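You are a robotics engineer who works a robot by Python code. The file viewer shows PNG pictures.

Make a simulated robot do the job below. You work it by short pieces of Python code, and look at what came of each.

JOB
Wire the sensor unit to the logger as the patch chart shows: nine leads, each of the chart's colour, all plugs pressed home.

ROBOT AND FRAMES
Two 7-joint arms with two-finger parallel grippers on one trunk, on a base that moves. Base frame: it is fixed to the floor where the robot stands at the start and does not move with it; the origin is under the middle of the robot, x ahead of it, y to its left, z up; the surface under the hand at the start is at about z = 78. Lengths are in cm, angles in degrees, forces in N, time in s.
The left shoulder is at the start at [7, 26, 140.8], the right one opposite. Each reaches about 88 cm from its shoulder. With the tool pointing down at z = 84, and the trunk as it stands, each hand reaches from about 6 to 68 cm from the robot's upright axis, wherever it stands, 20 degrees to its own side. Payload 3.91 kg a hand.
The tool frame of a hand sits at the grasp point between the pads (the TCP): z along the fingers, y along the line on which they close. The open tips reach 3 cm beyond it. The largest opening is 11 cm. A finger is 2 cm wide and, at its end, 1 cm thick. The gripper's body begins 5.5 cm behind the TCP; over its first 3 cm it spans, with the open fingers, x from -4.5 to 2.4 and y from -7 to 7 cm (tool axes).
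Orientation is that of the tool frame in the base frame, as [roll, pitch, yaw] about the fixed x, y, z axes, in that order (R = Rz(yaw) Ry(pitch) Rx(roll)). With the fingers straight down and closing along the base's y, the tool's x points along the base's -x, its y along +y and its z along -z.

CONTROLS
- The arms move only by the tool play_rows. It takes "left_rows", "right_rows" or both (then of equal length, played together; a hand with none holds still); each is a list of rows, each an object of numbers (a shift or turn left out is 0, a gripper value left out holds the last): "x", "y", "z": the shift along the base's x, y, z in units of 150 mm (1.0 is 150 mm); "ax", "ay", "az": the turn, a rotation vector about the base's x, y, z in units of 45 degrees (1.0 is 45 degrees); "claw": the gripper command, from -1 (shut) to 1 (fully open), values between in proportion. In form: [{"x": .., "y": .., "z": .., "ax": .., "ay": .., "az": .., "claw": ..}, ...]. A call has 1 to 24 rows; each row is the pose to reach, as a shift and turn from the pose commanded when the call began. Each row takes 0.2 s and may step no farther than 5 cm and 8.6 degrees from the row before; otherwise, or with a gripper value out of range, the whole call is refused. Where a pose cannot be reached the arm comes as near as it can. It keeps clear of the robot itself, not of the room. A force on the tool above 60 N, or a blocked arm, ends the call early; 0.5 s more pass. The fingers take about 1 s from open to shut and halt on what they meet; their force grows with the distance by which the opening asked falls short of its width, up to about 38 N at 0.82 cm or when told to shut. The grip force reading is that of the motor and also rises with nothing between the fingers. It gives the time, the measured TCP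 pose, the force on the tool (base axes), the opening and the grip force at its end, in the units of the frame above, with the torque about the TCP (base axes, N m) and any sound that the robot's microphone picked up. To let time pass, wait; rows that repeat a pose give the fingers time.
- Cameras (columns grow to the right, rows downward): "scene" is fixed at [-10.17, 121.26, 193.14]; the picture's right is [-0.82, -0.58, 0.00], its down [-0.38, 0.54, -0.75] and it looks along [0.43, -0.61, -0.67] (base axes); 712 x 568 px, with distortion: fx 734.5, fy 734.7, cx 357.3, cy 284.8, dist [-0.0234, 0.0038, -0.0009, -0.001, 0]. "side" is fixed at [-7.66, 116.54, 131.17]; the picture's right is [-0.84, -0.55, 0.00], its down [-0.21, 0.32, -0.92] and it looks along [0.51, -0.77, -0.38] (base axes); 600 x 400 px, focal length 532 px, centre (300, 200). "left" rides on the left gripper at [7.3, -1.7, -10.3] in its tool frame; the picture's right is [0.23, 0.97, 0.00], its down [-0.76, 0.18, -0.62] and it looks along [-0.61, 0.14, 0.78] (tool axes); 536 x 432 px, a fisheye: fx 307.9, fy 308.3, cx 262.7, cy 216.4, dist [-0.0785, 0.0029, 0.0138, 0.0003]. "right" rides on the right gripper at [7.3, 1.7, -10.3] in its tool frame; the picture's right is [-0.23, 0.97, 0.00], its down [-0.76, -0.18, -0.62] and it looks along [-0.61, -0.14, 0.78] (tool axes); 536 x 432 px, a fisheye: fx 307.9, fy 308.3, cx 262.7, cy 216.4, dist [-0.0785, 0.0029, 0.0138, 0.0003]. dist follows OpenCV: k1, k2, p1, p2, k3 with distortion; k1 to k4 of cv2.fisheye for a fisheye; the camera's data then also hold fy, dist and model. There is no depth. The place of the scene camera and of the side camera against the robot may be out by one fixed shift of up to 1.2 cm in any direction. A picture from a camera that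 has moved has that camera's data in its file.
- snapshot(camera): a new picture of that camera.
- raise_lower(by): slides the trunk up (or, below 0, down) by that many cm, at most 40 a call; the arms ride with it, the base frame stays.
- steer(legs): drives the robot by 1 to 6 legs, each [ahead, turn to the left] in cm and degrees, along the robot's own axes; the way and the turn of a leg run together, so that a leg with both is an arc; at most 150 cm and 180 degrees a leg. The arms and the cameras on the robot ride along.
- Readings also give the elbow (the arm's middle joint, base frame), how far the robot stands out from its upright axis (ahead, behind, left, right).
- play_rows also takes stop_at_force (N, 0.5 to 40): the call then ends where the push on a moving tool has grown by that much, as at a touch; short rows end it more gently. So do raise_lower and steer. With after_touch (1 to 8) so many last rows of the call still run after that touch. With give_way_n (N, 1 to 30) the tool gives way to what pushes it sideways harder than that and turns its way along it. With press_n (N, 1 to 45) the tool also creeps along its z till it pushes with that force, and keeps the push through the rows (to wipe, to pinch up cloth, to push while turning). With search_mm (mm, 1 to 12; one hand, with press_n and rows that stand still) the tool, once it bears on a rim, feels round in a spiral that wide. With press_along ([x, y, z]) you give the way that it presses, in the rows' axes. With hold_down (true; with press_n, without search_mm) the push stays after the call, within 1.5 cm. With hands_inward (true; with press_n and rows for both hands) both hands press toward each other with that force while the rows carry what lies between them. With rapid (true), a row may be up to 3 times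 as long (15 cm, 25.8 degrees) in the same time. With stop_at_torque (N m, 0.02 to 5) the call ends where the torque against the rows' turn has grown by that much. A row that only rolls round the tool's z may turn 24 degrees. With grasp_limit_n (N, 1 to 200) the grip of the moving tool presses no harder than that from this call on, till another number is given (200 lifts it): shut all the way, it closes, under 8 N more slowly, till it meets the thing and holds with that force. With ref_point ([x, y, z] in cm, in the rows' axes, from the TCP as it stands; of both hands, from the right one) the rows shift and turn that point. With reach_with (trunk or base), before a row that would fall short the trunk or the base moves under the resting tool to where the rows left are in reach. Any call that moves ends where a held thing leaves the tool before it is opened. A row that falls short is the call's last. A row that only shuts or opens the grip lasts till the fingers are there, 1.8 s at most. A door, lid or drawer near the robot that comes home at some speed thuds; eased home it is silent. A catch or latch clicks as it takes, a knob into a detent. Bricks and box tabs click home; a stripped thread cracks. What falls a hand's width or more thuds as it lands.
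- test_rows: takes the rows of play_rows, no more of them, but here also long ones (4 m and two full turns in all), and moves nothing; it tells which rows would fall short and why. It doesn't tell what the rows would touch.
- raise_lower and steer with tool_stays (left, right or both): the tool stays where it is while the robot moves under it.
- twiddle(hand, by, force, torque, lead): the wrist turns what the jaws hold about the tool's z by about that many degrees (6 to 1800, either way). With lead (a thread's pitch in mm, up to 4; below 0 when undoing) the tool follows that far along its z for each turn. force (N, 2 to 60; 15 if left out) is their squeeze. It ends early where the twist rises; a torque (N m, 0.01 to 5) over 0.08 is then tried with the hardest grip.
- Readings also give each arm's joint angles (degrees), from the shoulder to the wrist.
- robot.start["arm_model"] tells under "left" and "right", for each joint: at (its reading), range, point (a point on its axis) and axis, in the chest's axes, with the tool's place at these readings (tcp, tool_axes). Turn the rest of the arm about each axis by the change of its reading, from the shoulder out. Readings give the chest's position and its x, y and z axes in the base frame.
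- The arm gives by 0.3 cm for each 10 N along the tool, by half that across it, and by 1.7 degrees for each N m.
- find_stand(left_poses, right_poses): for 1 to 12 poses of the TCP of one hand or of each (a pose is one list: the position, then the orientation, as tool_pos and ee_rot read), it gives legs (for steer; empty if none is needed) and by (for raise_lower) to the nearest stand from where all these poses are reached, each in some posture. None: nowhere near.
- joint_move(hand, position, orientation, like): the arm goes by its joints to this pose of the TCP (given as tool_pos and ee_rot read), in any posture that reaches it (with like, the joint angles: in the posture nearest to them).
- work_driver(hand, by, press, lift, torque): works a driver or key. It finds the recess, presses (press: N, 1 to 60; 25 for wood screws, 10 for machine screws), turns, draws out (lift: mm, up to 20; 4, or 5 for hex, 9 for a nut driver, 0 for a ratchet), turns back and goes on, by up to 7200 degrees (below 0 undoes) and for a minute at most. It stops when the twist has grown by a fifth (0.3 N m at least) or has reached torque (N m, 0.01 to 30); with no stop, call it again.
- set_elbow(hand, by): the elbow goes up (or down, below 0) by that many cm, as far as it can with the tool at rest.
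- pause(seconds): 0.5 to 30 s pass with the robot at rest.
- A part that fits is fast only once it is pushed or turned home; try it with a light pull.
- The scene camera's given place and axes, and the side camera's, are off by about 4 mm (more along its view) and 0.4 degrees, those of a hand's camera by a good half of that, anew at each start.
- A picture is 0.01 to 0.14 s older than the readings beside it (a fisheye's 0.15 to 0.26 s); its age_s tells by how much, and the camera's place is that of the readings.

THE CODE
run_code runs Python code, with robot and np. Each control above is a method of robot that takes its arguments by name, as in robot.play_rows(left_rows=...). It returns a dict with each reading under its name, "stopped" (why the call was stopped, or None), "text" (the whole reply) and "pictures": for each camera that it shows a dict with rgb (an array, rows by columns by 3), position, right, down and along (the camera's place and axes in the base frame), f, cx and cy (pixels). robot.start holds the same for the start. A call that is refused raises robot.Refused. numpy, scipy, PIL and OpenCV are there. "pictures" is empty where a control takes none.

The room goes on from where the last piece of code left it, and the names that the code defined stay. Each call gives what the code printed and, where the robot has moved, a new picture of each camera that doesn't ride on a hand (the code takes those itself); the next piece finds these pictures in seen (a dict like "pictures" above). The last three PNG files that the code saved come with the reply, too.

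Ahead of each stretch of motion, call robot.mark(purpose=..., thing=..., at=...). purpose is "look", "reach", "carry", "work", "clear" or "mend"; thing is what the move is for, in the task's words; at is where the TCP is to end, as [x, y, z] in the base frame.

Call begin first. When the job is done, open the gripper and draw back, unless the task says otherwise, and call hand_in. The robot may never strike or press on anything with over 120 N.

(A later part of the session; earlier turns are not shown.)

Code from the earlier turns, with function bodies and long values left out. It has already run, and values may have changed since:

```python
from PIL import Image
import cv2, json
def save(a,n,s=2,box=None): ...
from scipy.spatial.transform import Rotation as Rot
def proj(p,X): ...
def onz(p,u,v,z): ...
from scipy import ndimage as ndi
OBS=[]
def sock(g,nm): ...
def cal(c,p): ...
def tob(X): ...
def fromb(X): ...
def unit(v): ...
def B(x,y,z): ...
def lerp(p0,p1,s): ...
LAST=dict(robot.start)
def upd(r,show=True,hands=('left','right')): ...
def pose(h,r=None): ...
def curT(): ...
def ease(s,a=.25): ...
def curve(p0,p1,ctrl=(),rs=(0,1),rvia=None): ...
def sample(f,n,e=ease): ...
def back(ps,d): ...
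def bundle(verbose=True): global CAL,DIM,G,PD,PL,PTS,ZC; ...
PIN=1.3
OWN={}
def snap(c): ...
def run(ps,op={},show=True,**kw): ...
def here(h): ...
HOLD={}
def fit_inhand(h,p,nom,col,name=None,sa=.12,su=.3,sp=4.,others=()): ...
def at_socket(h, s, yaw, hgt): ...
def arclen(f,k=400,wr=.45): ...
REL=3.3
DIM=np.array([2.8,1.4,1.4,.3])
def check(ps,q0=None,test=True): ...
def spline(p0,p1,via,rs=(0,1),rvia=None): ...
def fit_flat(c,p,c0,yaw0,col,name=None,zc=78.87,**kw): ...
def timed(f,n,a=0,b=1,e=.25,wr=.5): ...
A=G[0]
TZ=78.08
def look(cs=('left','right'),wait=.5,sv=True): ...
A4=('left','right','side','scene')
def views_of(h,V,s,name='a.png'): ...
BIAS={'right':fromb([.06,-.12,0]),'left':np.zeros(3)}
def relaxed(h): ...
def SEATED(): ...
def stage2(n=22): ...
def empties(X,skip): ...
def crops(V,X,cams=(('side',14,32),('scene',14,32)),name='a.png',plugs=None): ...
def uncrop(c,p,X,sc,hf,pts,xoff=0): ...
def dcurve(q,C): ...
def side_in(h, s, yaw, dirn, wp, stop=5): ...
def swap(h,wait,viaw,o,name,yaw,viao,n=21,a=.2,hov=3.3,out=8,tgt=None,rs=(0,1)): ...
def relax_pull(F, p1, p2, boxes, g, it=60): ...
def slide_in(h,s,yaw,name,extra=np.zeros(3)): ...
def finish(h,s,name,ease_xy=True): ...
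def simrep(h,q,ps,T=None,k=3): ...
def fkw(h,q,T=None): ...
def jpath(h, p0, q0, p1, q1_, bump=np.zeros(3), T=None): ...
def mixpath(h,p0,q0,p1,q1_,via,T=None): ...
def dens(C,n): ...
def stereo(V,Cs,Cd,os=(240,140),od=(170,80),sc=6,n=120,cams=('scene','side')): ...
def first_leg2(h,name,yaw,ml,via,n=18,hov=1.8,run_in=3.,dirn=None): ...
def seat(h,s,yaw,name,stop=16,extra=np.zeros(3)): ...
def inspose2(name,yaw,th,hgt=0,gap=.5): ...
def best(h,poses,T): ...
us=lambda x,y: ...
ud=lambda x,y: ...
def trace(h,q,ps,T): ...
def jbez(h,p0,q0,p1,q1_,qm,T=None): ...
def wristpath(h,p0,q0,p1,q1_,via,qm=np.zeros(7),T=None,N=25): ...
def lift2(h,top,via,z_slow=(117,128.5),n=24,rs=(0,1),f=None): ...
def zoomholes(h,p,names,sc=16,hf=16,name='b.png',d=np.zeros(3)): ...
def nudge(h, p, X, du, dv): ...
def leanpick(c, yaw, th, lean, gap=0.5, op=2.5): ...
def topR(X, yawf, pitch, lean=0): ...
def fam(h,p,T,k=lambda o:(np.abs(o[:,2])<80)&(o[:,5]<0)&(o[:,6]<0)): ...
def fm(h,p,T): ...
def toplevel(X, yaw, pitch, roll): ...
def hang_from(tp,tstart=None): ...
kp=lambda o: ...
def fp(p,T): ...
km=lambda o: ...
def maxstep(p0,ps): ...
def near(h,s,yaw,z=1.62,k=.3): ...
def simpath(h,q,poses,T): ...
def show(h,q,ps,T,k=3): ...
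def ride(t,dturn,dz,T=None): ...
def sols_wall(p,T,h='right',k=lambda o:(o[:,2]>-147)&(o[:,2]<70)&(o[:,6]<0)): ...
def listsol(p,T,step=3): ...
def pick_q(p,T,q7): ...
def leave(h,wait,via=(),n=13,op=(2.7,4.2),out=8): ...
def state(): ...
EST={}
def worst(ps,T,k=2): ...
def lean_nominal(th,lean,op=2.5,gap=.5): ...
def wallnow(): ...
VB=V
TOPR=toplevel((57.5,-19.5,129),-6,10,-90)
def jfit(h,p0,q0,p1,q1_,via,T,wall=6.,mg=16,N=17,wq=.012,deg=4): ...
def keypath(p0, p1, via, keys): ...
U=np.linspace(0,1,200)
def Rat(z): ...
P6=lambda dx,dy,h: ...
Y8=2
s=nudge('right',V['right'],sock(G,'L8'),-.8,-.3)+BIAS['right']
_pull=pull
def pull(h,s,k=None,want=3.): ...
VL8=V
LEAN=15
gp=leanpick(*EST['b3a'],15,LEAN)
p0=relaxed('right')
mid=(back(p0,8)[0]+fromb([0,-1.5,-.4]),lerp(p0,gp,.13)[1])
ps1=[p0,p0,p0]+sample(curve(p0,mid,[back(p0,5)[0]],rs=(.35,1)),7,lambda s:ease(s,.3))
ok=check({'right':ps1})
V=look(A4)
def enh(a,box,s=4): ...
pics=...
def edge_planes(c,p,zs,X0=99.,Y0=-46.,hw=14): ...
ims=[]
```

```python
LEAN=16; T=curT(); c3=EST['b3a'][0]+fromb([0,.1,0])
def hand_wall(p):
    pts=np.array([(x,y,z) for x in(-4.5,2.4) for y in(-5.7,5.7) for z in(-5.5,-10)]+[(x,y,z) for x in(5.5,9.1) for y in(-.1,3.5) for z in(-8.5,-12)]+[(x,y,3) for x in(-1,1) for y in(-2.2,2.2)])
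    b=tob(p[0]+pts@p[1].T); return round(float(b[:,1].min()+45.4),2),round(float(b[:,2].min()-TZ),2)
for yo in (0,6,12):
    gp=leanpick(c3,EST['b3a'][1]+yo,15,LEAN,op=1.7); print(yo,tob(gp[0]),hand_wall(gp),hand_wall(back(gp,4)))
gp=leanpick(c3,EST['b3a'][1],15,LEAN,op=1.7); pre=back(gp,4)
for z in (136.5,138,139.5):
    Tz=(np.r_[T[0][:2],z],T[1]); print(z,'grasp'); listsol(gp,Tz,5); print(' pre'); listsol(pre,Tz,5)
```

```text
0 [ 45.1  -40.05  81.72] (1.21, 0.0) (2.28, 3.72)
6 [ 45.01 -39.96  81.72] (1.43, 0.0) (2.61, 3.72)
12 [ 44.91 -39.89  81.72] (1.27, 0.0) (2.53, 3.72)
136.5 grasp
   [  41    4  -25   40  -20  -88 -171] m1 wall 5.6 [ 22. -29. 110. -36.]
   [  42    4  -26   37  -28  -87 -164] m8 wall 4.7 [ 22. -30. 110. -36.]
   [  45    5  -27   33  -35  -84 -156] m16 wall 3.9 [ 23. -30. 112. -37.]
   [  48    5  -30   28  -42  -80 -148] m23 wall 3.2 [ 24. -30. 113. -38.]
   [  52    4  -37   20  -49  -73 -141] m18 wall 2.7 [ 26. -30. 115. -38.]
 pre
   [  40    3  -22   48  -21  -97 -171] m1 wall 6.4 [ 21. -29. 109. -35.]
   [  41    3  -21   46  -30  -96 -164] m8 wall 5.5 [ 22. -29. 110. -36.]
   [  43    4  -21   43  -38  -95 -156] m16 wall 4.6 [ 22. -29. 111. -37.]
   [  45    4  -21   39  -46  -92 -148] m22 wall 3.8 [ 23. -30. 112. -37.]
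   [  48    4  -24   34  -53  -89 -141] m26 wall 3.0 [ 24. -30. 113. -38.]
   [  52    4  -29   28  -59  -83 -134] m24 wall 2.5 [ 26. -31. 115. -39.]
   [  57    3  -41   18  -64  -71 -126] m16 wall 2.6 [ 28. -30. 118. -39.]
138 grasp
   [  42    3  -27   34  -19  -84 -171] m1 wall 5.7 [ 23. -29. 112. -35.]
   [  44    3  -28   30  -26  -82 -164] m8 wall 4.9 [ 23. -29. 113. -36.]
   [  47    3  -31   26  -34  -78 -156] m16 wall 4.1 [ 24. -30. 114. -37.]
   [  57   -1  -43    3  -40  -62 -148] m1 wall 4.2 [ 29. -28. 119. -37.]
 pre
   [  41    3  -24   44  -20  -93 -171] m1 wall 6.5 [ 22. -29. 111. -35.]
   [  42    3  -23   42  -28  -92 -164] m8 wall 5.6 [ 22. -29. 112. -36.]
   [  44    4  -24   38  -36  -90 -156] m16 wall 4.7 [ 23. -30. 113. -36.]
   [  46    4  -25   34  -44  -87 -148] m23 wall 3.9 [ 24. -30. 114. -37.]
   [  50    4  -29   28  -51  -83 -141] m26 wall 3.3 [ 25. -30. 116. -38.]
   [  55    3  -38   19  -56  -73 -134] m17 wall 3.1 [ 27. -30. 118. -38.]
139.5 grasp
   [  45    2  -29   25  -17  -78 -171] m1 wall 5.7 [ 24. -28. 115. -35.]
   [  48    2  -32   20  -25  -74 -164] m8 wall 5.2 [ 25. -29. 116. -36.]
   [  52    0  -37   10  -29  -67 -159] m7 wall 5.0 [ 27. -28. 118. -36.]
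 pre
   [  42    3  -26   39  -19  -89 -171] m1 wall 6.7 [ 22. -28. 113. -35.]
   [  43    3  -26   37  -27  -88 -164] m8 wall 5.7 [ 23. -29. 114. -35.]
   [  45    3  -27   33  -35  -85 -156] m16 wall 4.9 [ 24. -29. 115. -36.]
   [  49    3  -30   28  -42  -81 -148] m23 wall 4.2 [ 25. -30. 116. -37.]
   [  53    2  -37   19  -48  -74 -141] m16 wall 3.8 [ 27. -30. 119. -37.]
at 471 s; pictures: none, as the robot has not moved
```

```python
YO=4; gp=leanpick(c3,EST['b3a'][1]+YO,15,LEAN,op=1.7); pre=back(gp,4)
robot.mark(purpose='reach',thing='plug of the blue MX lead',at=gp[0].tolist())
upd(robot.raise_lower(by=round(137.2-LAST['chest position'][2],1))); OWN.clear(); state()
T1=curT(); qpre=pick_q(pre,T1,-148); pr=here('right'); q0=np.array(LAST['right_joint angles'],float)
for nm,f in (('wp',wristpath('right',pr,q0,pre,qpre,[B(56,-29,89.5),B(50,-35.5,87.3)],np.array([0,-2,4,0,0,0,0]),T1)),('jb',jbez('right',pr,q0,pre,qpre,np.array([-4,-3,4,8,-4,0,-2]),T1))):
    ps2=timed(f,16,e=.25); print(nm,maxstep(pr,ps2)); q=show('right',q0,ps2,T1,2); worst(ps2,T1); print([hand_wall(p) for p in ps2[1::2]]); globals()['ps_'+nm]=ps2
```

```text
t 472.0 stopped None chest [  4.35  10.76 137.13]
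  left posB [ 58.39  -2.25 108.57] rot [-179.9, -49.8, -46.7] F [0.5, -0.6, 0.5] open 4.21 gf 0.1 q [  84.   39. -106.  124.  -32.  -52.  -60.] elbB [ 60.  35. 132.]
  right posB [ 60.62 -23.06  90.51] rot [176.4, -63.7, 12.1] F [0.7, 0.3, 0.2] open 2.57 gf 0.0 q [  32.   13.  -59.   72.    5.  -25. -143.] elbB [ 14. -31. 106.]
chest [  4.3  10.8 137.1] heading -27.4 | right q [  32.   13.  -59.   72.    5.  -25. -143.] elbow [ 14. -31. 106.] j5 [ 36. -25. 100.] wall arm 9.1 hand 15.4
wp (np.float64(2.579093517955082), np.float64(8.766930535999327))
  1 [ 60. -24.  90.] [  32   14  -58   73    3  -28 -142] e0.0 m30 elb [ 14. -31. 106.] j5 [ 36. -26. 100.] wall 8.5
  3 [ 57. -27.  90.] [  33   18  -55   78   -7  -40 -137] e0.0 m34 elb [ 13. -34. 107.] j5 [ 36. -29. 103.] wall 6.1
  5 [ 54. -31.  89.] [  34   20  -50   79  -24  -53 -132] e0.0 m40 elb [ 13. -35. 108.] j5 [ 36. -32. 106.] wall 4.7
  7 [ 51. -34.  88.] [  36   17  -42   74  -42  -65 -128] e0.0 m40 elb [ 15. -35. 109.] j5 [ 38. -34. 107.] wall 5.2
  9 [ 48. -37.  87.] [  38   13  -34   63  -57  -76 -128] e0.0 m27 elb [ 18. -33. 109.] j5 [ 41. -36. 107.] wall 4.2
  11 [ 47. -38.  86.] [  45    6  -27   42  -61  -84 -132] e0.0 m22 elb [ 23. -31. 113.] j5 [ 45. -38. 107.] wall 2.8
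  13 [ 46. -39.  86.] [  51    3  -28   27  -55  -84 -140] e0.0 m24 elb [ 26. -30. 116.] j5 [ 46. -38. 107.] wall 2.0
  15 [ 46. -39.  85.] [  49    5  -29   32  -59  -84 -137] e0.0 m25 elb [ 25. -31. 114.] j5 [ 46. -38. 107.] wall 2.0
worst wall ['2.3', '-0.4', '-1.5', '-0.7', '1.9', '3.0', '2.9', '2.7']
[(15.83, 9.94), (12.72, 8.94), (9.34, 7.56), (6.6, 6.11), (4.52, 4.85), (3.47, 4.26), (2.62, 3.86), (2.64, 3.72)]
jb (np.float64(2.4149219105442388), np.float64(7.154737485573129))
  1 [ 61. -23.  90.] [  32   13  -58   72    3  -27 -142] e0.0 m29 elb [ 15. -31. 106.] j5 [ 37. -25. 100.] wall 9.1
  3 [ 60. -24.  89.] [  35   12  -56   70  -10  -39 -137] e0.0 m34 elb [ 17. -31. 107.] j5 [ 39. -26. 103.] wall 9.0
  5 [ 59. -26.  87.] [  38   10  -51   66  -25  -49 -133] e0.0 m33 elb [ 18. -31. 109.] j5 [ 41. -28. 105.] wall 8.9
  7 [ 56. -29.  85.] [  41    9  -45   59  -39  -57 -131] e0.0 m31 elb [ 20. -31. 110.] j5 [ 43. -31. 106.] wall 9.1
  9 [ 53. -32.  85.] [  43    7  -40   51  -50  -65 -131] e0.0 m29 elb [ 22. -31. 111.] j5 [ 45. -33. 106.] wall 7.9
  11 [ 50. -35.  85.] [  47    5  -35   41  -57  -73 -131] e0.0 m26 elb [ 24. -31. 113.] j5 [ 46. -36. 107.] wall 5.0
  13 [ 47. -38.  85.] [  50    5  -33   32  -61  -79 -133] e0.0 m22 elb [ 25. -31. 115.] j5 [ 46. -38. 107.] wall 2.6
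  15 [ 46. -39.  85.] [  51    5  -32   30  -61  -81 -133] e0.0 m22 elb [ 25. -31. 115.] j5 [ 46. -38. 107.] wall 2.0
worst wall ['3.1', '3.2', '3.9', '5.0', '6.7', '5.2', '3.2', '2.7']
[(16.7, 9.75), (16.23, 7.81), (14.15, 5.58), (11.45, 3.93), (8.54, 3.07), (5.57, 3.05), (3.16, 3.52), (2.64, 3.72)]
at 472 s; pictures: scene, side
```

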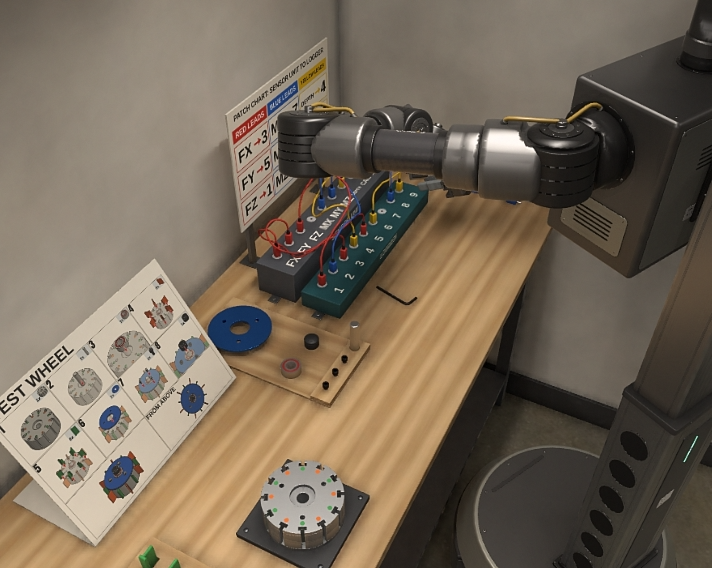

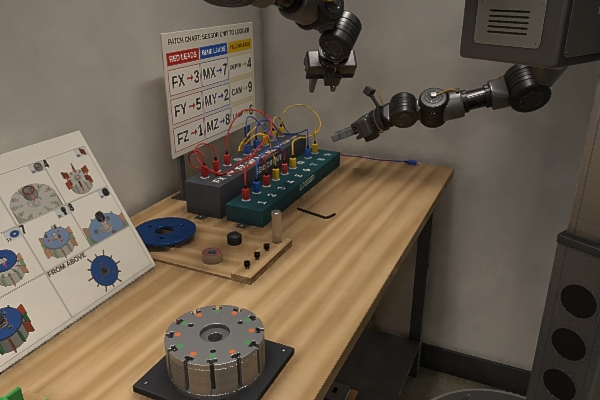

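```python
ps2=ps_jb
if check({'right':ps2}):
    r=run({'right':ps2}); state(); print(hand_wall(pose('right')))
    V=look(('right','left','side'))
    c,y=fit_flat('right',V['right'],EST['b3a'][0],EST['b3a'][1],'b','a.png')
```

```text
sim right 16 q [  51.    5.  -32.   30.  -61.  -81. -133.] err 0.0 marg 23 elb [ 25. -31. 115.] wall 2 chart 28 low 91
arm gap 15.8 at row 2
test: every row is in reach steps True
t 475.7 stopped None chest [  4.14  10.76 137.2 ]
  right posB [ 45.86 -38.8   85.43] rot [163.3, 14.7, 8.6] F [0.5, 0.2, -0.1] open 2.57 gf 0.1 q [  51.    4.  -32.   29.  -61.  -81. -134.] elbB [ 25. -31. 115.]
  extra {"right joints allow a turn about the tool's z of": [360.0, -50.0]}
chest [  4.1  10.8 137.2] heading -27.4 | right q [  51.    4.  -32.   29.  -61.  -81. -134.] elbow [ 25. -31. 115.] j5 [ 46. -38. 107.] wall arm 2.8 hand 2.1
(2.71, 3.71)
flat [ 44.2  -40.95  78.87] yawB 181.1 res 0.43
at 476 s; pictures: scene, side, r.png, l.png, a.png
```

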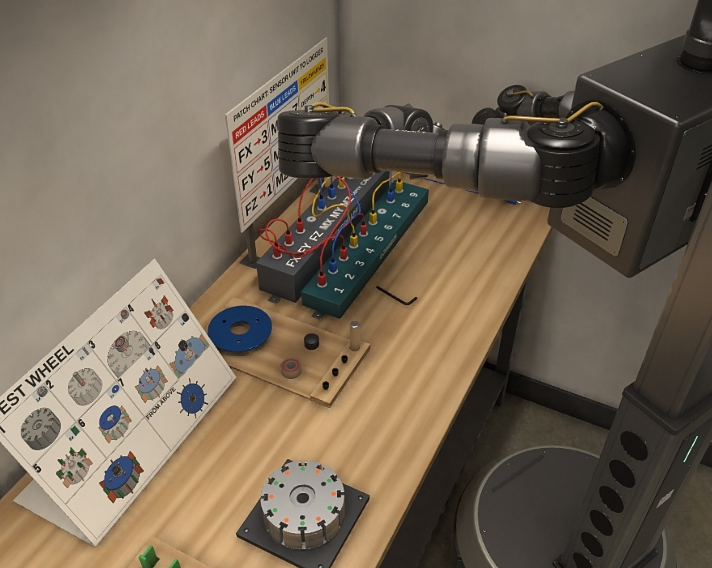

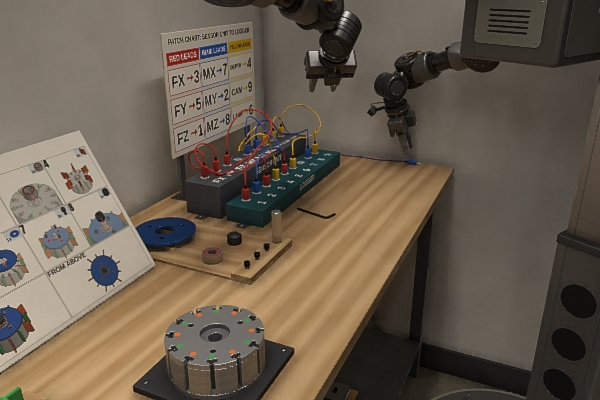

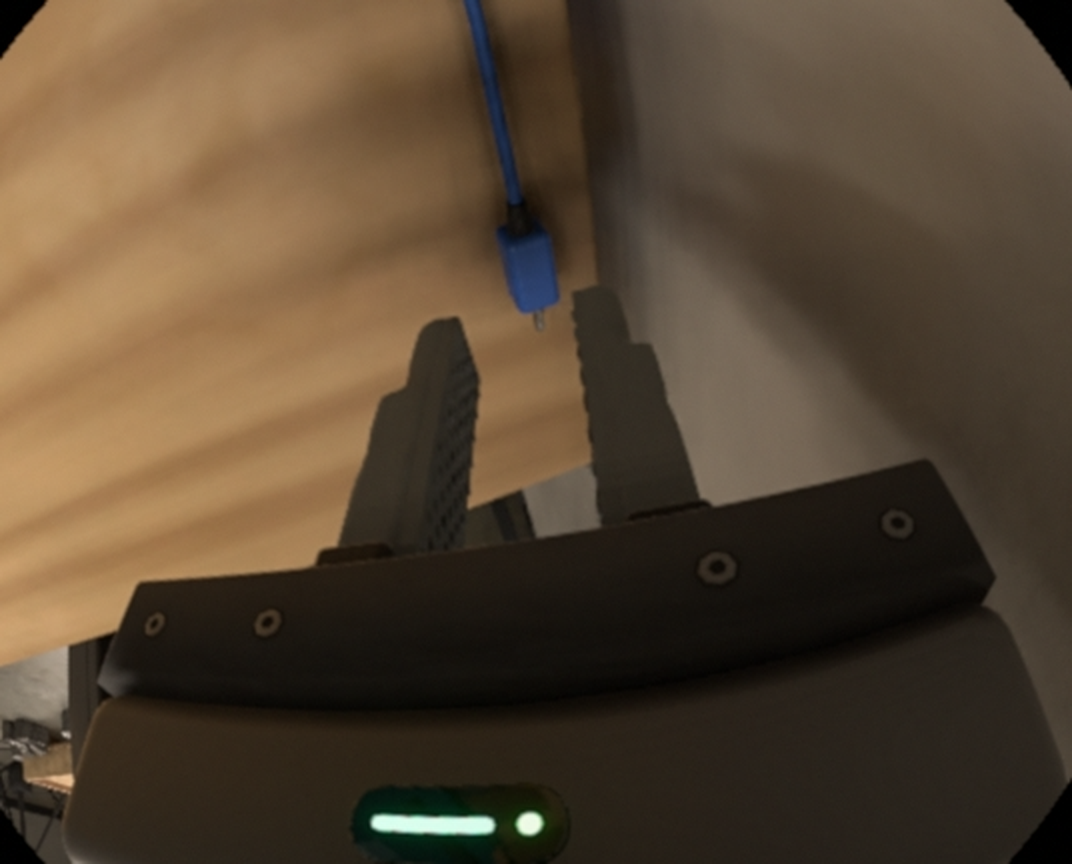

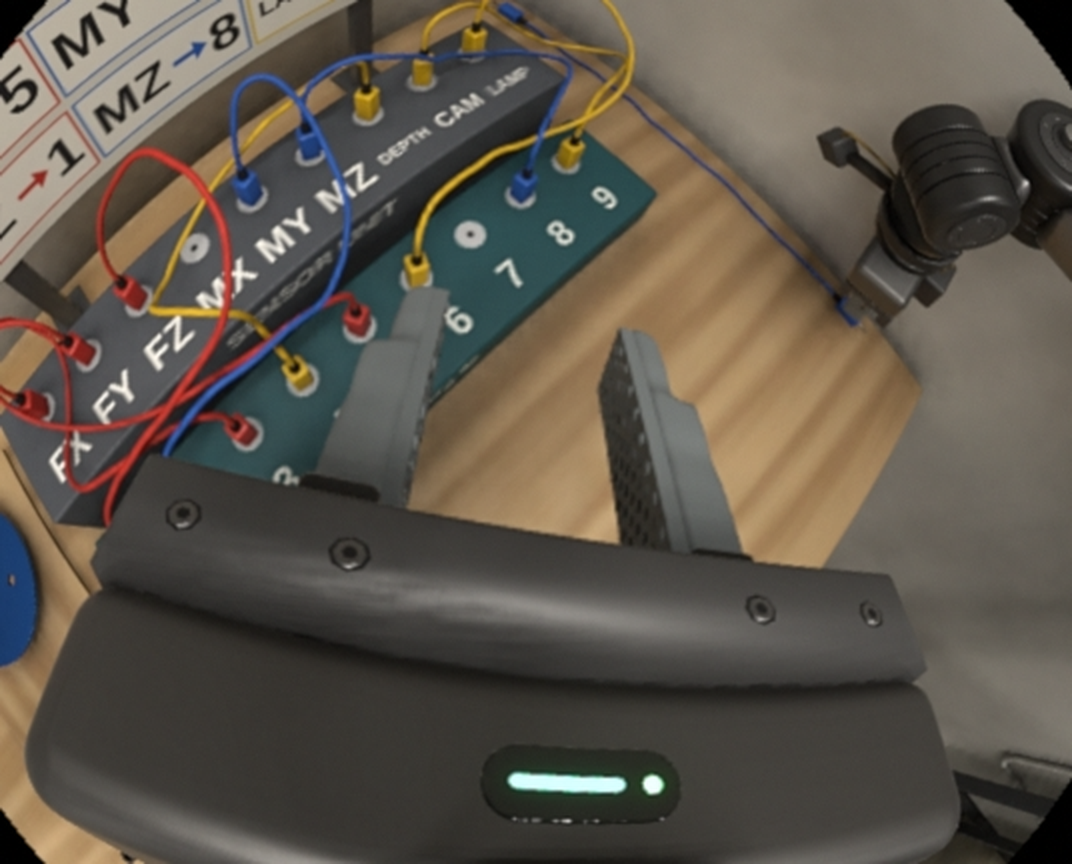

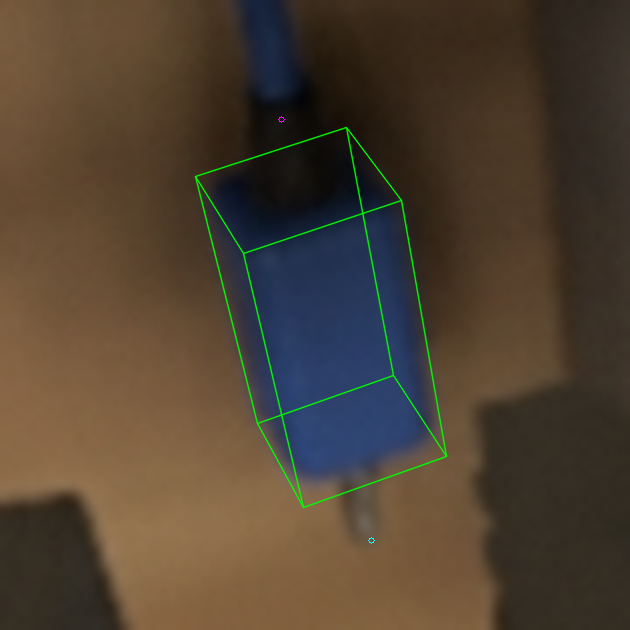

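```python
pc=cal('right',V['right'])
print([tob(onz(pc,u/2-.25,v/2-.25,z)).round(1).tolist() for u,v in((524,495),(534,536)) for z in(8,12)])
gp=leanpick(B(44.2,-40.87,78.8),A+181+3,15,LEAN,op=1.8); print(hand_wall(gp))
pr=here('right'); ps=sample(curve(pr,gp,[back(gp,2.2)[0]],rs=(0,.7)),6)
if check({'right':ps}):
    robot.mark(purpose='reach',thing='plug of the blue MX lead',at=gp[0].tolist())
    r=run({'right':ps},stop_at_force=5); state(); print(hand_wall(pose('right')))
    if not r['stopped']:
        r=upd(robot.play_rows(right_rows=[{'claw':-1}]),True,('right',)); OWN.clear()
    V=look(('right',))
    NRp=lean_nominal(15,LEAN,op=1.8); HOLD['right']=fit_inhand('right',V['right'],NRp,'b','a.png',sp=.5); print(NRp[0],HOLD['right'][0])
```

```text
[[-78.4, -45.8, 8.0], [-72.2, -45.4, 12.0], [-101.0, -45.3, 8.0], [-93.7, -44.9, 12.0]]
(1.52, 0.02)
sim right 6 q [  50.    4.  -38.   23.  -48.  -73. -144.] err 0.0 marg 21 elb [ 25. -31. 115.] wall 1 chart 34 low 87
arm gap 24.6 at row 0
test: every row is in reach steps True
t 478.6 stopped None chest [  4.17  10.78 137.2 ]
  right posB [ 45.15 -39.93  81.78] rot [163.6, 14.6, 8.0] F [0.2, -0.1, -0.2] open 2.57 gf 0.0 q [  51.    4.  -38.   22.  -47.  -73. -144.] elbB [ 26. -30. 115.]
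  extra {"right joints allow a turn about the tool's z of": [360.0, -30.0]}
chest [  4.2  10.8 137.2] heading -27.4 | right q [  51.    4.  -38.   22.  -47.  -73. -144.] elbow [ 25. -30. 115.] j5 [ 45. -38. 104.] wall arm 3.1 hand 0.9
(1.53, 0.06)
t 479.4 stopped None chest [  4.12  10.82 137.18]
  right posB [ 45.24 -39.96  81.87] rot [163.6, 14.6, 8.1] F [-0.2, 1.3, 2.8] open 1.32 gf 38.1 q [  51.    4.  -38.   22.  -48.  -73. -144.] elbB [ 26. -30. 115.]
  extra {'left_mean force': [0.05, -0.01, -0.44], 'right_mean force': [-0.31, 0.41, 1.58], "right joints allow a turn about the tool's z of": [360.0, -30.0]}
inhand right da,du,pitch [ 0.48 -0.58  0.18] res px [ 0.2  0.7 -0.7 -0.1  0.2  0.6  2.8] [-1, -1, 1, 1, 1, 1, 1]
[-0.06  0.    3.04] [-0.37  0.    3.72]
at 480 s; pictures: scene, side, r.png, a.png
```

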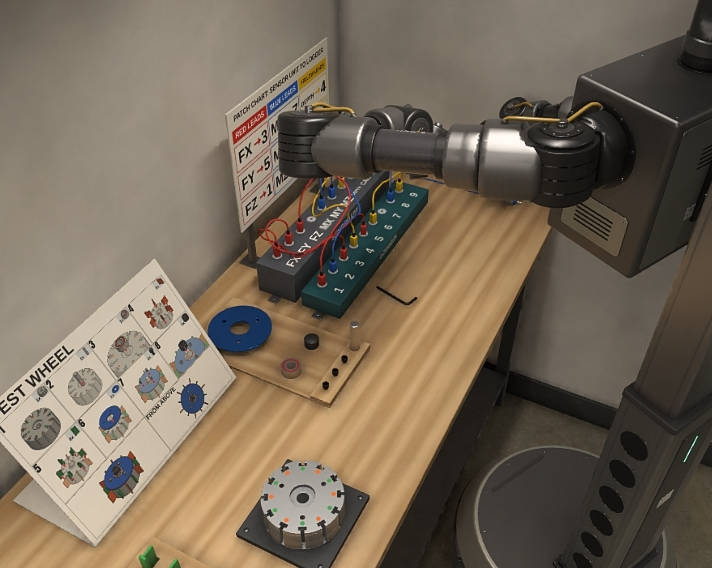

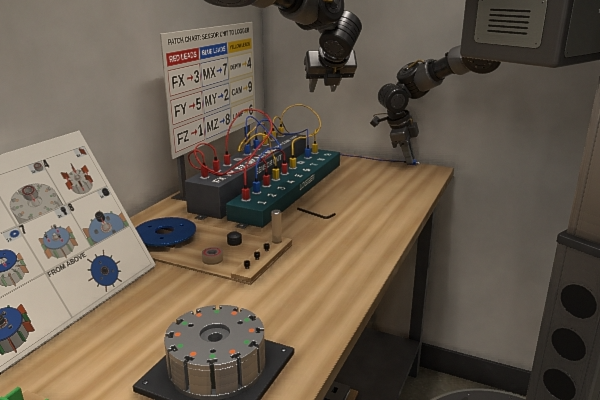

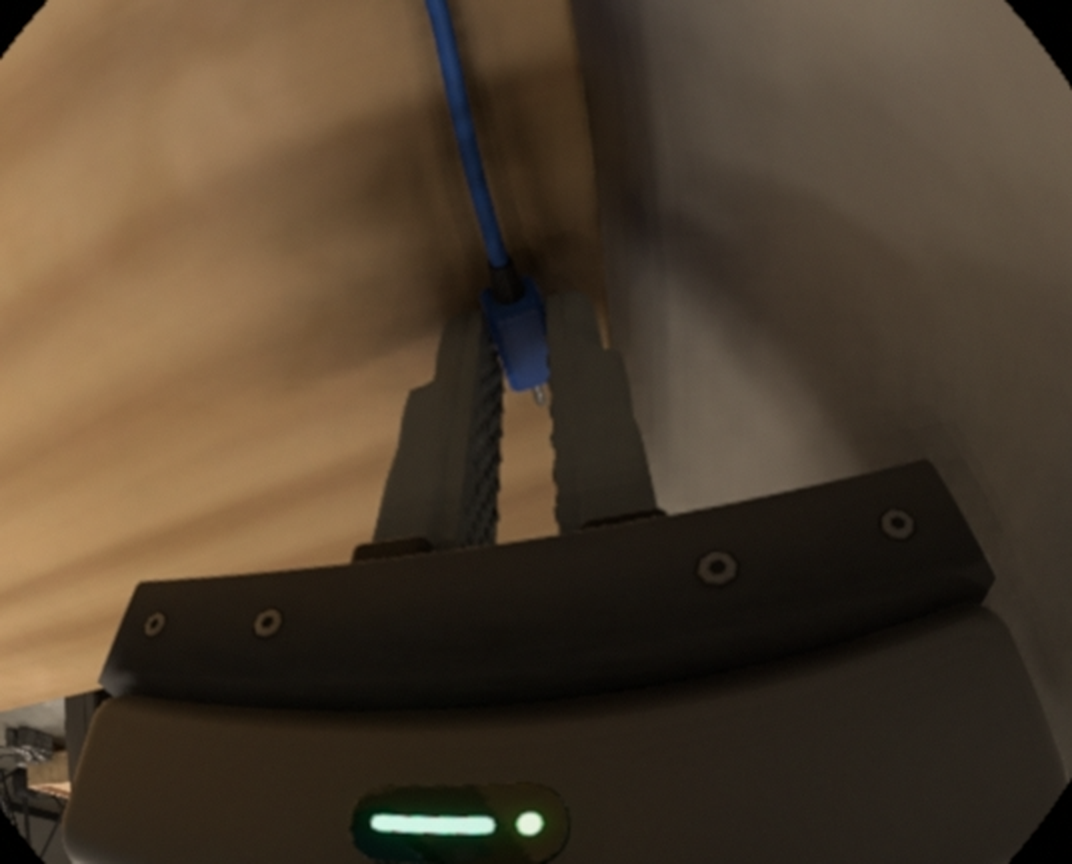

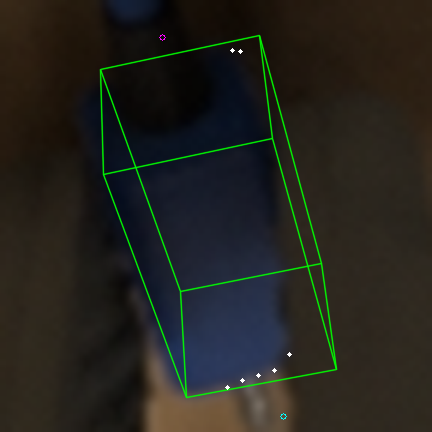

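```python
upd(robot.pause(seconds=2),True,('right',)); OWN.clear()
V=look(A4,wait=0)
a=V['right']['rgb'].astype(float); g=(255*(a/255)**.6).astype(np.uint8)
save(g,'a.png',9,(210,115,320,220))
save(V['left']['rgb'],'b.png',12,(400,115,470,180)); save(V['side']['rgb'],'c.png',16,(385,130,435,175))
```

```text
t 481.9 stopped None chest [  4.12  10.81 137.18]
  right posB [ 45.24 -39.99  81.88] rot [163.6, 14.5, 8.0] F [-0.4, 1.0, 2.9] open 1.32 gf 37.6 q [  51.    4.  -38.   22.  -48.  -73. -144.] elbB [ 26. -30. 115.]
  extra {'left_mean force': [-0.03, 0.0, -0.05], 'right_mean force': [-0.07, 0.41, 2.87]}
at 482 s; pictures: scene, side, a.png, b.png, c.png
```

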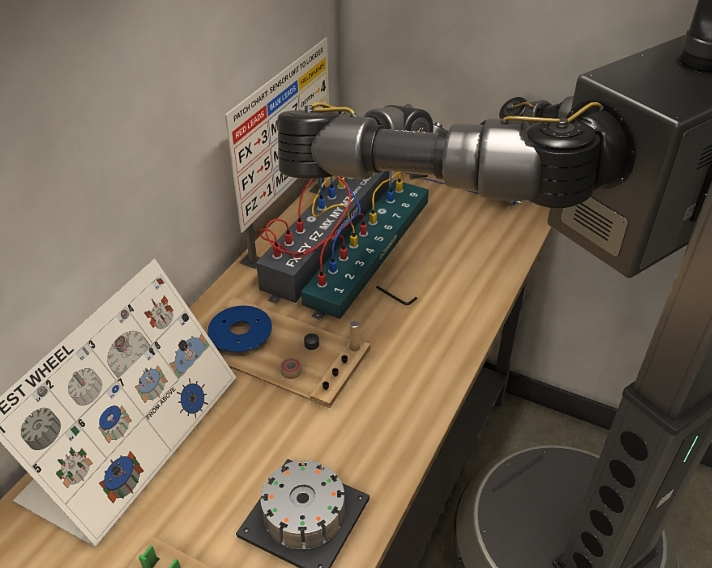

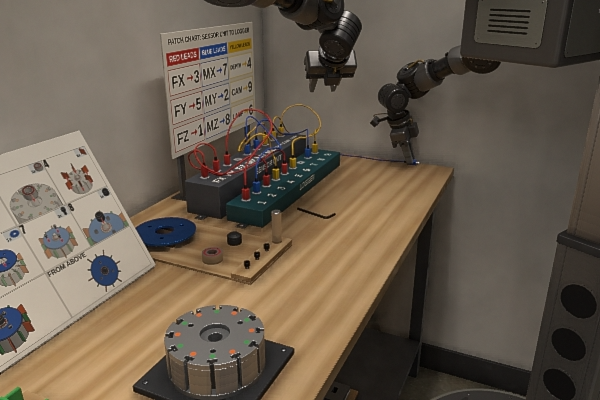

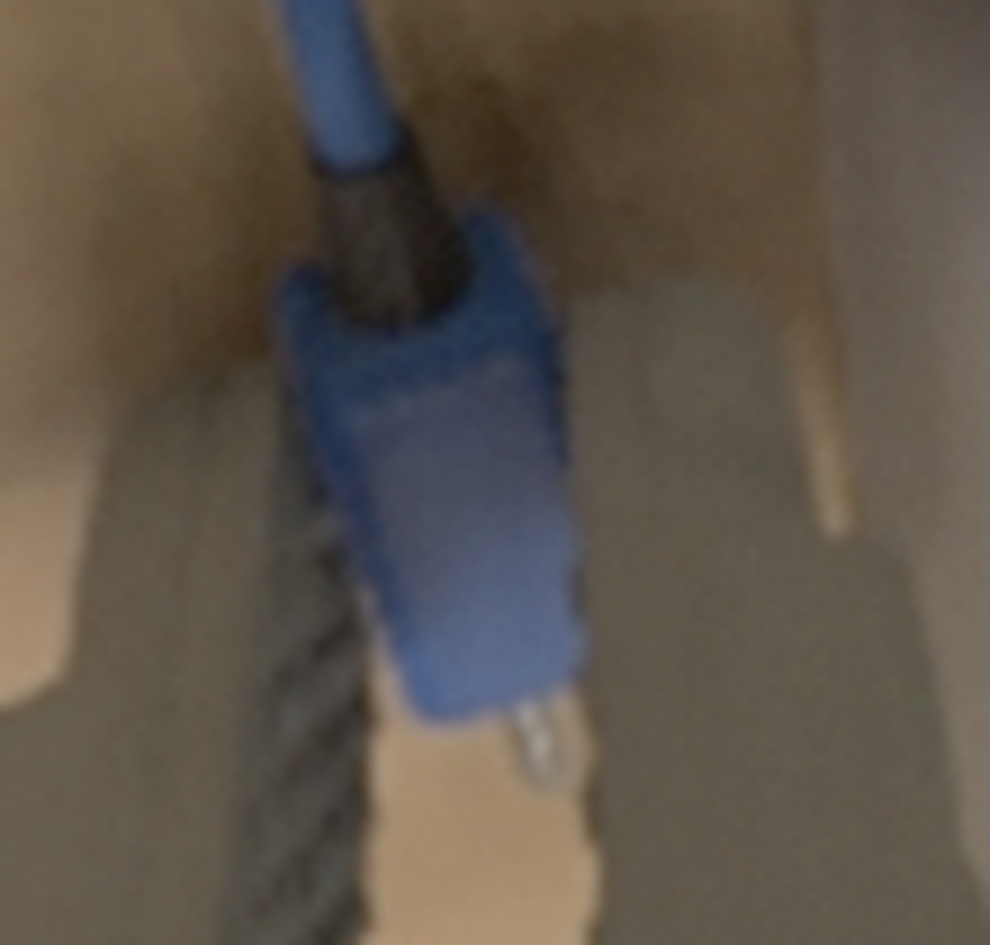

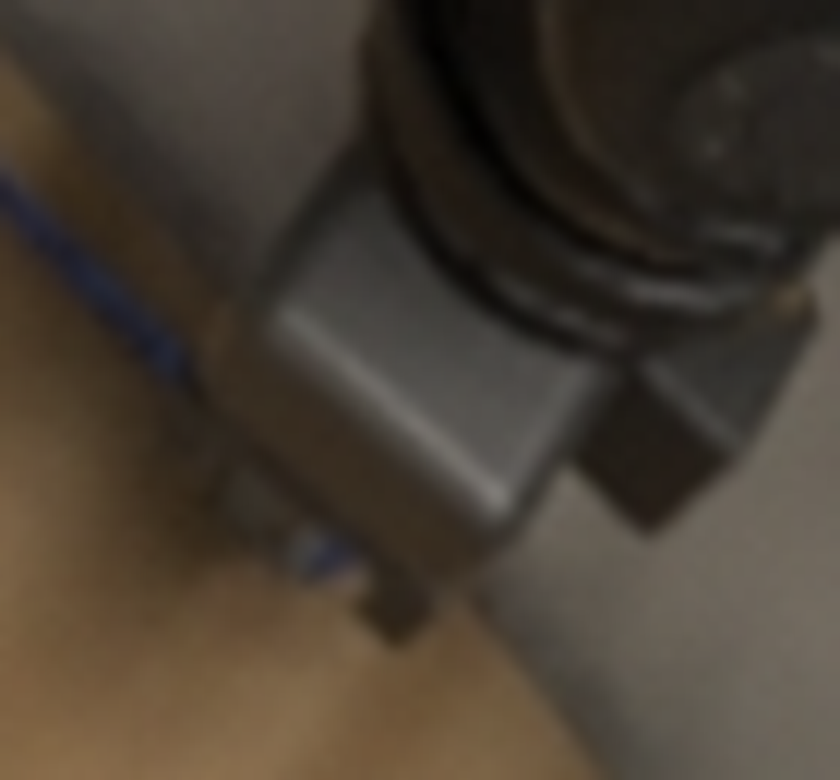

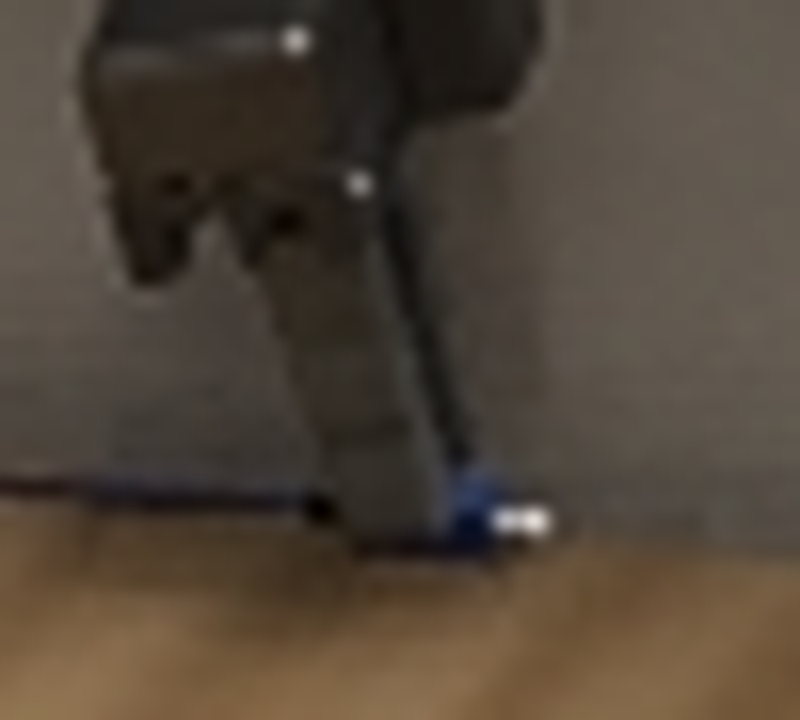

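```python
HOLD['right']=NRp
T=curT(); pr=here('right'); q0=np.array(LAST['right_joint angles'],float)
via=[B(45.1,-38.3,85),B(45.3,-34.6,91.5),B(46.7,-30.5,100),B(52.5,-24.5,115)]
g_=arclen(lambda s:(spline(pr,TOPR,via)(s)[0],np.eye(3)),200,0.); ZU=np.array([g_(u)[0][2] for u in U])
keys=[(float(np.interp(86,ZU,U)),lerp(pr,(pr[0],Rat(88)),.42)[1])]+[(float(np.interp(z,ZU,U)),Rat(zf)) for z,zf in ((93,90.3),(100.5,99),(109,109),(119,119))]
f2=keypath(pr,TOPR,via,keys); gL=arclen(f2,200,.6)
u1=[u for u in U if gL(u)[0][2]>84.8][0]; psA=[gL(u1*ease(k/5,.35)) for k in range(1,6)]
psB=[gL(u1+(1-u1)*ease(k/24,.15)) for k in range(1,25)]
print(maxstep(pr,psA),maxstep(psA[-1],psB)); q=show('right',q0,psA+psB,T,2); print([hand_wall(p) for p in psA+psB[:6]])
if check({'right':psA}):
    robot.mark(purpose='carry',thing='blue MX lead, lifted so that its other plug hangs free',at=TOPR[0].tolist())
    r=run({'right':psA}); V=look(A4,wait=1.5); print(LAST['right_opening'])
    a=V['right']['rgb'].astype(float); save((255*(a/255)**.6).astype(np.uint8),'a.png',9,(210,115,320,220)); save(V['side']['rgb'],'c.png',16,(380,120,430,170))
```

```text
(np.float64(1.0314047335929986), np.float64(4.5048521565839685)) (np.float64(3.225903144579768), np.float64(7.768996676142643))
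  0 [ 45. -40.  82.] [  50    4  -37   24  -49  -73 -142] e0.0 m21 elb [ 25. -31. 115.] j5 [ 45. -38. 105.] wall 0.9
  2 [ 45. -39.  84.] [  46    8  -31   39  -62  -77 -125] e0.0 m21 elb [ 22. -32. 113.] j5 [ 43. -39. 106.] wall 1.6
  4 [ 45. -38.  85.] [  43    9  -27   46  -67  -79 -118] e0.0 m16 elb [ 21. -32. 112.] j5 [ 42. -40. 107.] wall 1.7
  6 [ 45. -38.  85.] [  41    9  -23   51  -69  -81 -115] e0.0 m15 elb [ 20. -32. 111.] j5 [ 42. -39. 107.] wall 1.7
  8 [ 45. -37.  88.] [  31    7  -10   69  -69  -88 -112] e0.0 m15 elb [ 16. -29. 107.] j5 [ 38. -38. 107.] wall 3.1
  10 [ 45. -35.  91.] [  25    7   -8   85  -66  -85 -105] e0.0 m18 elb [ 13. -28. 104.] j5 [ 34. -36. 109.] wall 5.0
  12 [ 46. -33.  94.] [ 20  11 -13  98 -57 -80 -96] e0.0 m27 elb [  9. -28. 103.] j5 [ 31. -34. 110.] wall 7.0
  14 [ 46. -31.  98.] [ 18  16 -20 108 -43 -75 -90] e0.0 m36 elb [  7. -30. 103.] j5 [ 29. -32. 112.] wall 8.4
  16 [ 48. -29. 103.] [ 19  21 -29 114 -25 -69 -88] e0.0 m29 elb [  5. -33. 104.] j5 [ 27. -30. 113.] wall 7.0
  18 [ 49. -28. 107.] [ 19  22 -35 118  -5 -62 -93] e0.0 m26 elb [  5. -33. 104.] j5 [ 26. -27. 113.] wall 7.0
  20 [ 51. -26. 112.] [ 19  17 -35 119   4 -56 -94] e0.0 m25 elb [  6. -31. 103.] j5 [ 27. -25. 113.] wall 9.2
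  22 [ 53. -24. 117.] [ 20  12 -34 119   8 -51 -92] e0.0 m25 elb [  9. -28. 103.] j5 [ 29. -23. 115.] wall 11.6
  24 [ 55. -22. 123.] [ 23   6 -34 118  11 -47 -90] e0.0 m25 elb [ 13. -25. 103.] j5 [ 31. -20. 117.] wall 14.4
  26 [ 57. -20. 128.] [ 26   0 -34 116  15 -42 -89] e0.0 m22 elb [ 16. -23. 104.] j5 [ 33. -18. 119.] wall 17.1
  28 [ 58. -20. 129.] [ 27  -2 -34 116  15 -40 -89] e0.0 m21 elb [ 17. -22. 105.] j5 [ 34. -17. 120.] wall 17.7
[(1.53, 0.39), (1.78, 1.23), (2.08, 2.18), (2.38, 3.04), (2.46, 3.26), (2.5, 3.36), (2.73, 3.97), (3.25, 5.08), (3.96, 6.48), (4.73, 7.95), (5.09, 9.52)]
sim right 5 q [  43.    9.  -27.   46.  -67.  -79. -118.] err 0.0 marg 17 elb [ 21. -32. 112.] wall 1 chart 34 low 88
arm gap 26.1 at row 4
test: every row is in reach steps True
t 483.3 stopped None chest [  4.15  10.76 137.17]
  right posB [ 45.   -38.51  84.83] rot [166.0, 3.1, 0.0] F [0.5, 1.1, 0.2] open 1.28 gf 38.3 q [  42.    9.  -25.   47.  -66.  -81. -120.] elbB [ 20. -32. 111.]
  extra {"right joints allow a turn about the tool's z of": [360.0, -120.0]}
1.28
at 485 s; pictures: scene, side, r.png, a.png, c.png
```

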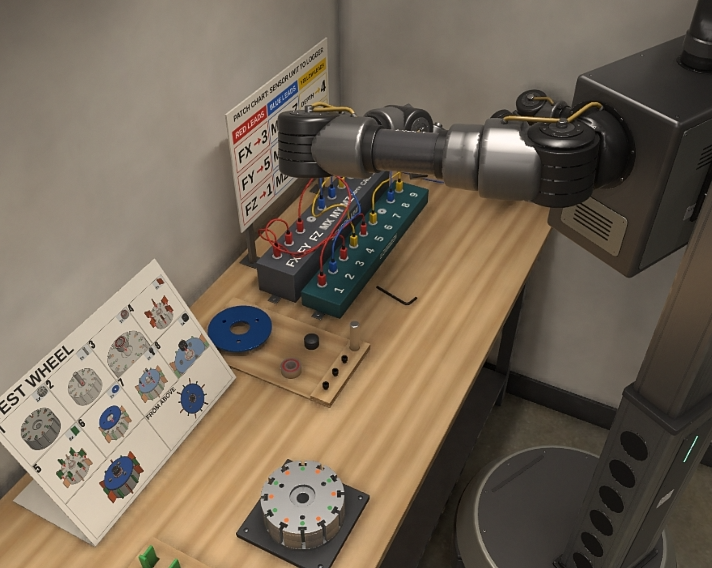

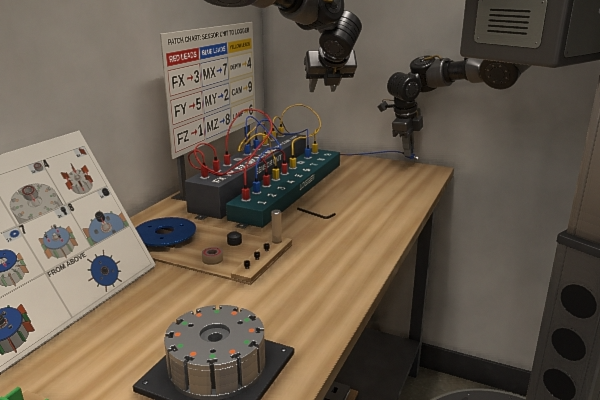

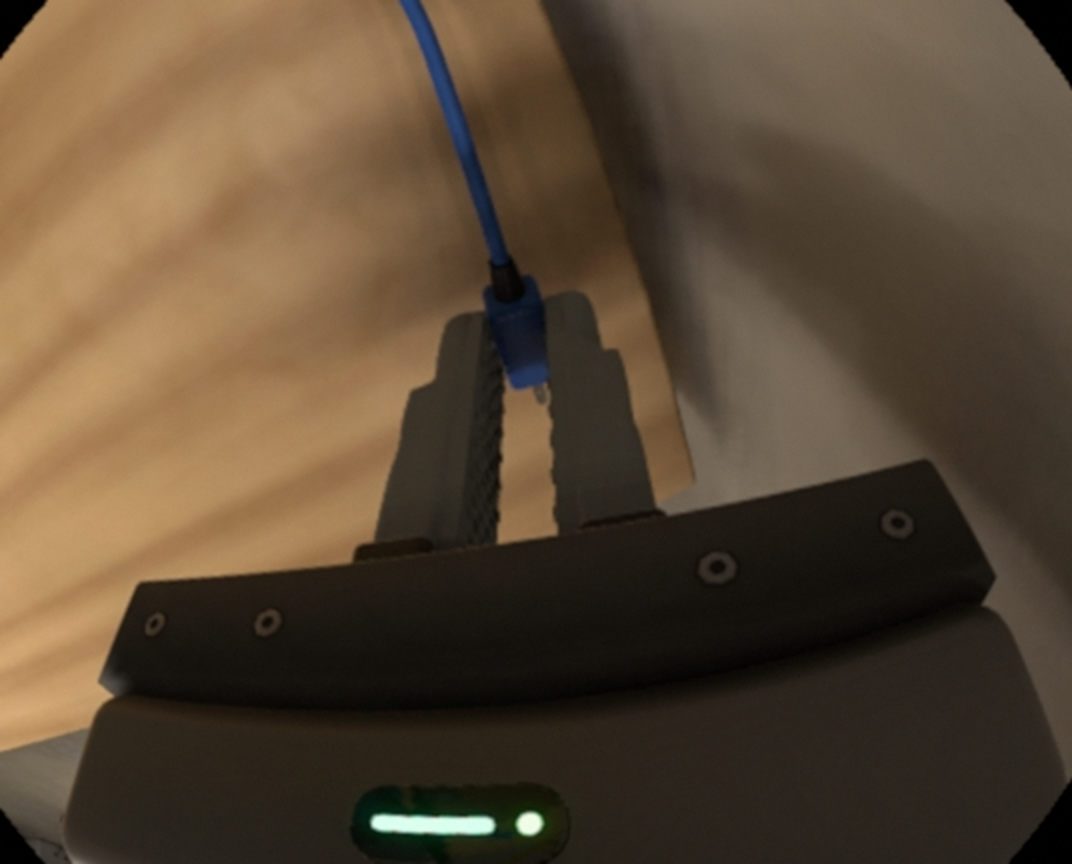

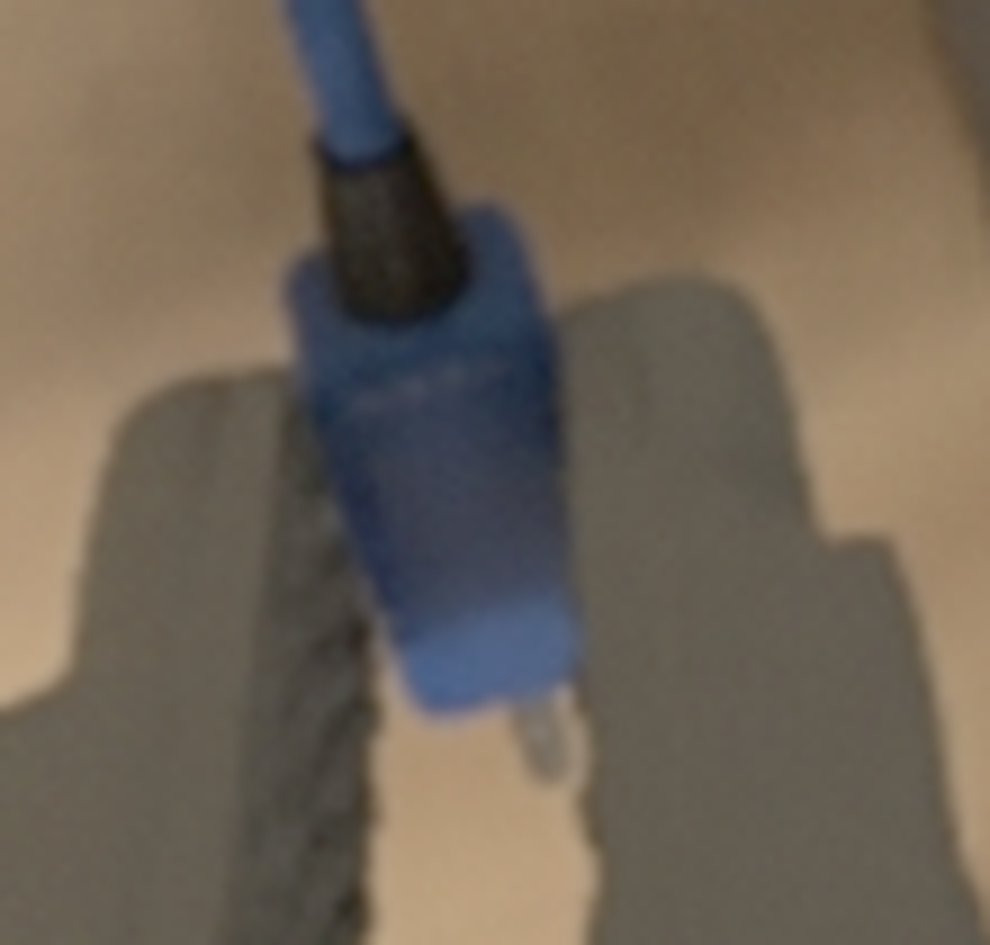

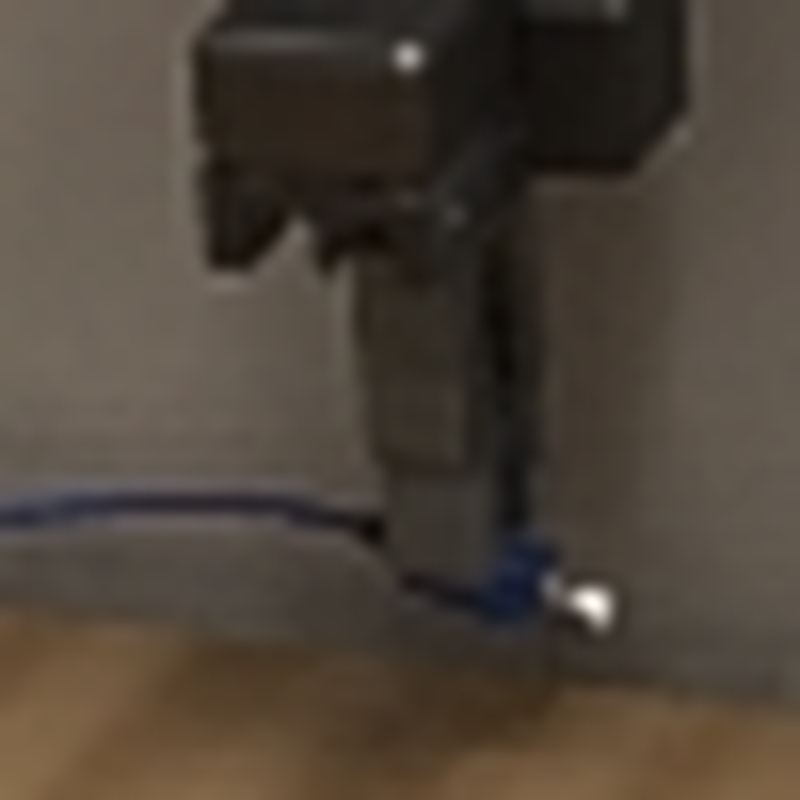

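```python
print(PIN,REL,DIM)
h3,im=fit_inhand('right',V['right'],NRp,'b',True,sa=.15,su=.4,sp=.5,others=[('side',V['side'])]); Image.fromarray(im).save('a.png'); print(h3[0])
pc=cal('right',V['right']); own=V['right']['own']
tip=np.array([210+550/9-.5,115+775/9-.5]); rel_=np.array([210+362/9-.5,115+150/9-.5])
def pts(x):
    c=NRp[0]+NRp[1]@np.array([x[0],x[3],x[1]]); R=NRp[1]@Rot.from_rotvec(np.radians([0,x[2],0])).as_matrix(); X=own[0]+own[1]@c; Rw=own[1]@R
    return proj(pc,X+Rw[:,0]*2.6),proj(pc,X-Rw[:,0]*REL),c
for x in ([0,0,0,0],[.2,-.3,0,0],[.3,-.4,0,0],[.4,-.5,0,0]):
    a,b,c=pts(x); print(x,(a-tip).round(1),(b-rel_).round(1),c)
# the same on the previous lead, for comparison
a=VL8['right']['rgb'].astype(float); save((255*(a/255)**.6).astype(np.uint8),'b.png',9,(210,115,320,220))
```

```text
1.3 3.3 [2.83 1.36 1.32 0.33]
inhand right da,du,pitch [ 0.61 -0.73  0.14] res px [ 0.2 -0.2  0.9 -0.2 -0.2 -0.   0.5  2.7] [-1, -1, -1, 1, 1, 1, 1, 1]
[-0.46  0.    3.9 ]
[0, 0, 0, 0] [ 1.9 -0.2] [ -5.  -16.4] [-0.06  0.    3.04]
[0.2, -0.3, 0, 0] [ 2.2 -2.1] [ -4.  -16.6] [-0.17  0.    3.38]
[0.3, -0.4, 0, 0] [ 2.4 -2.4] [ -3.4 -16. ] [-0.24  0.    3.5 ]
[0.4, -0.5, 0, 0] [ 2.6 -2.6] [ -2.9 -15.5] [-0.32  0.    3.62]
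at 485 s; pictures: a.png, b.png
```

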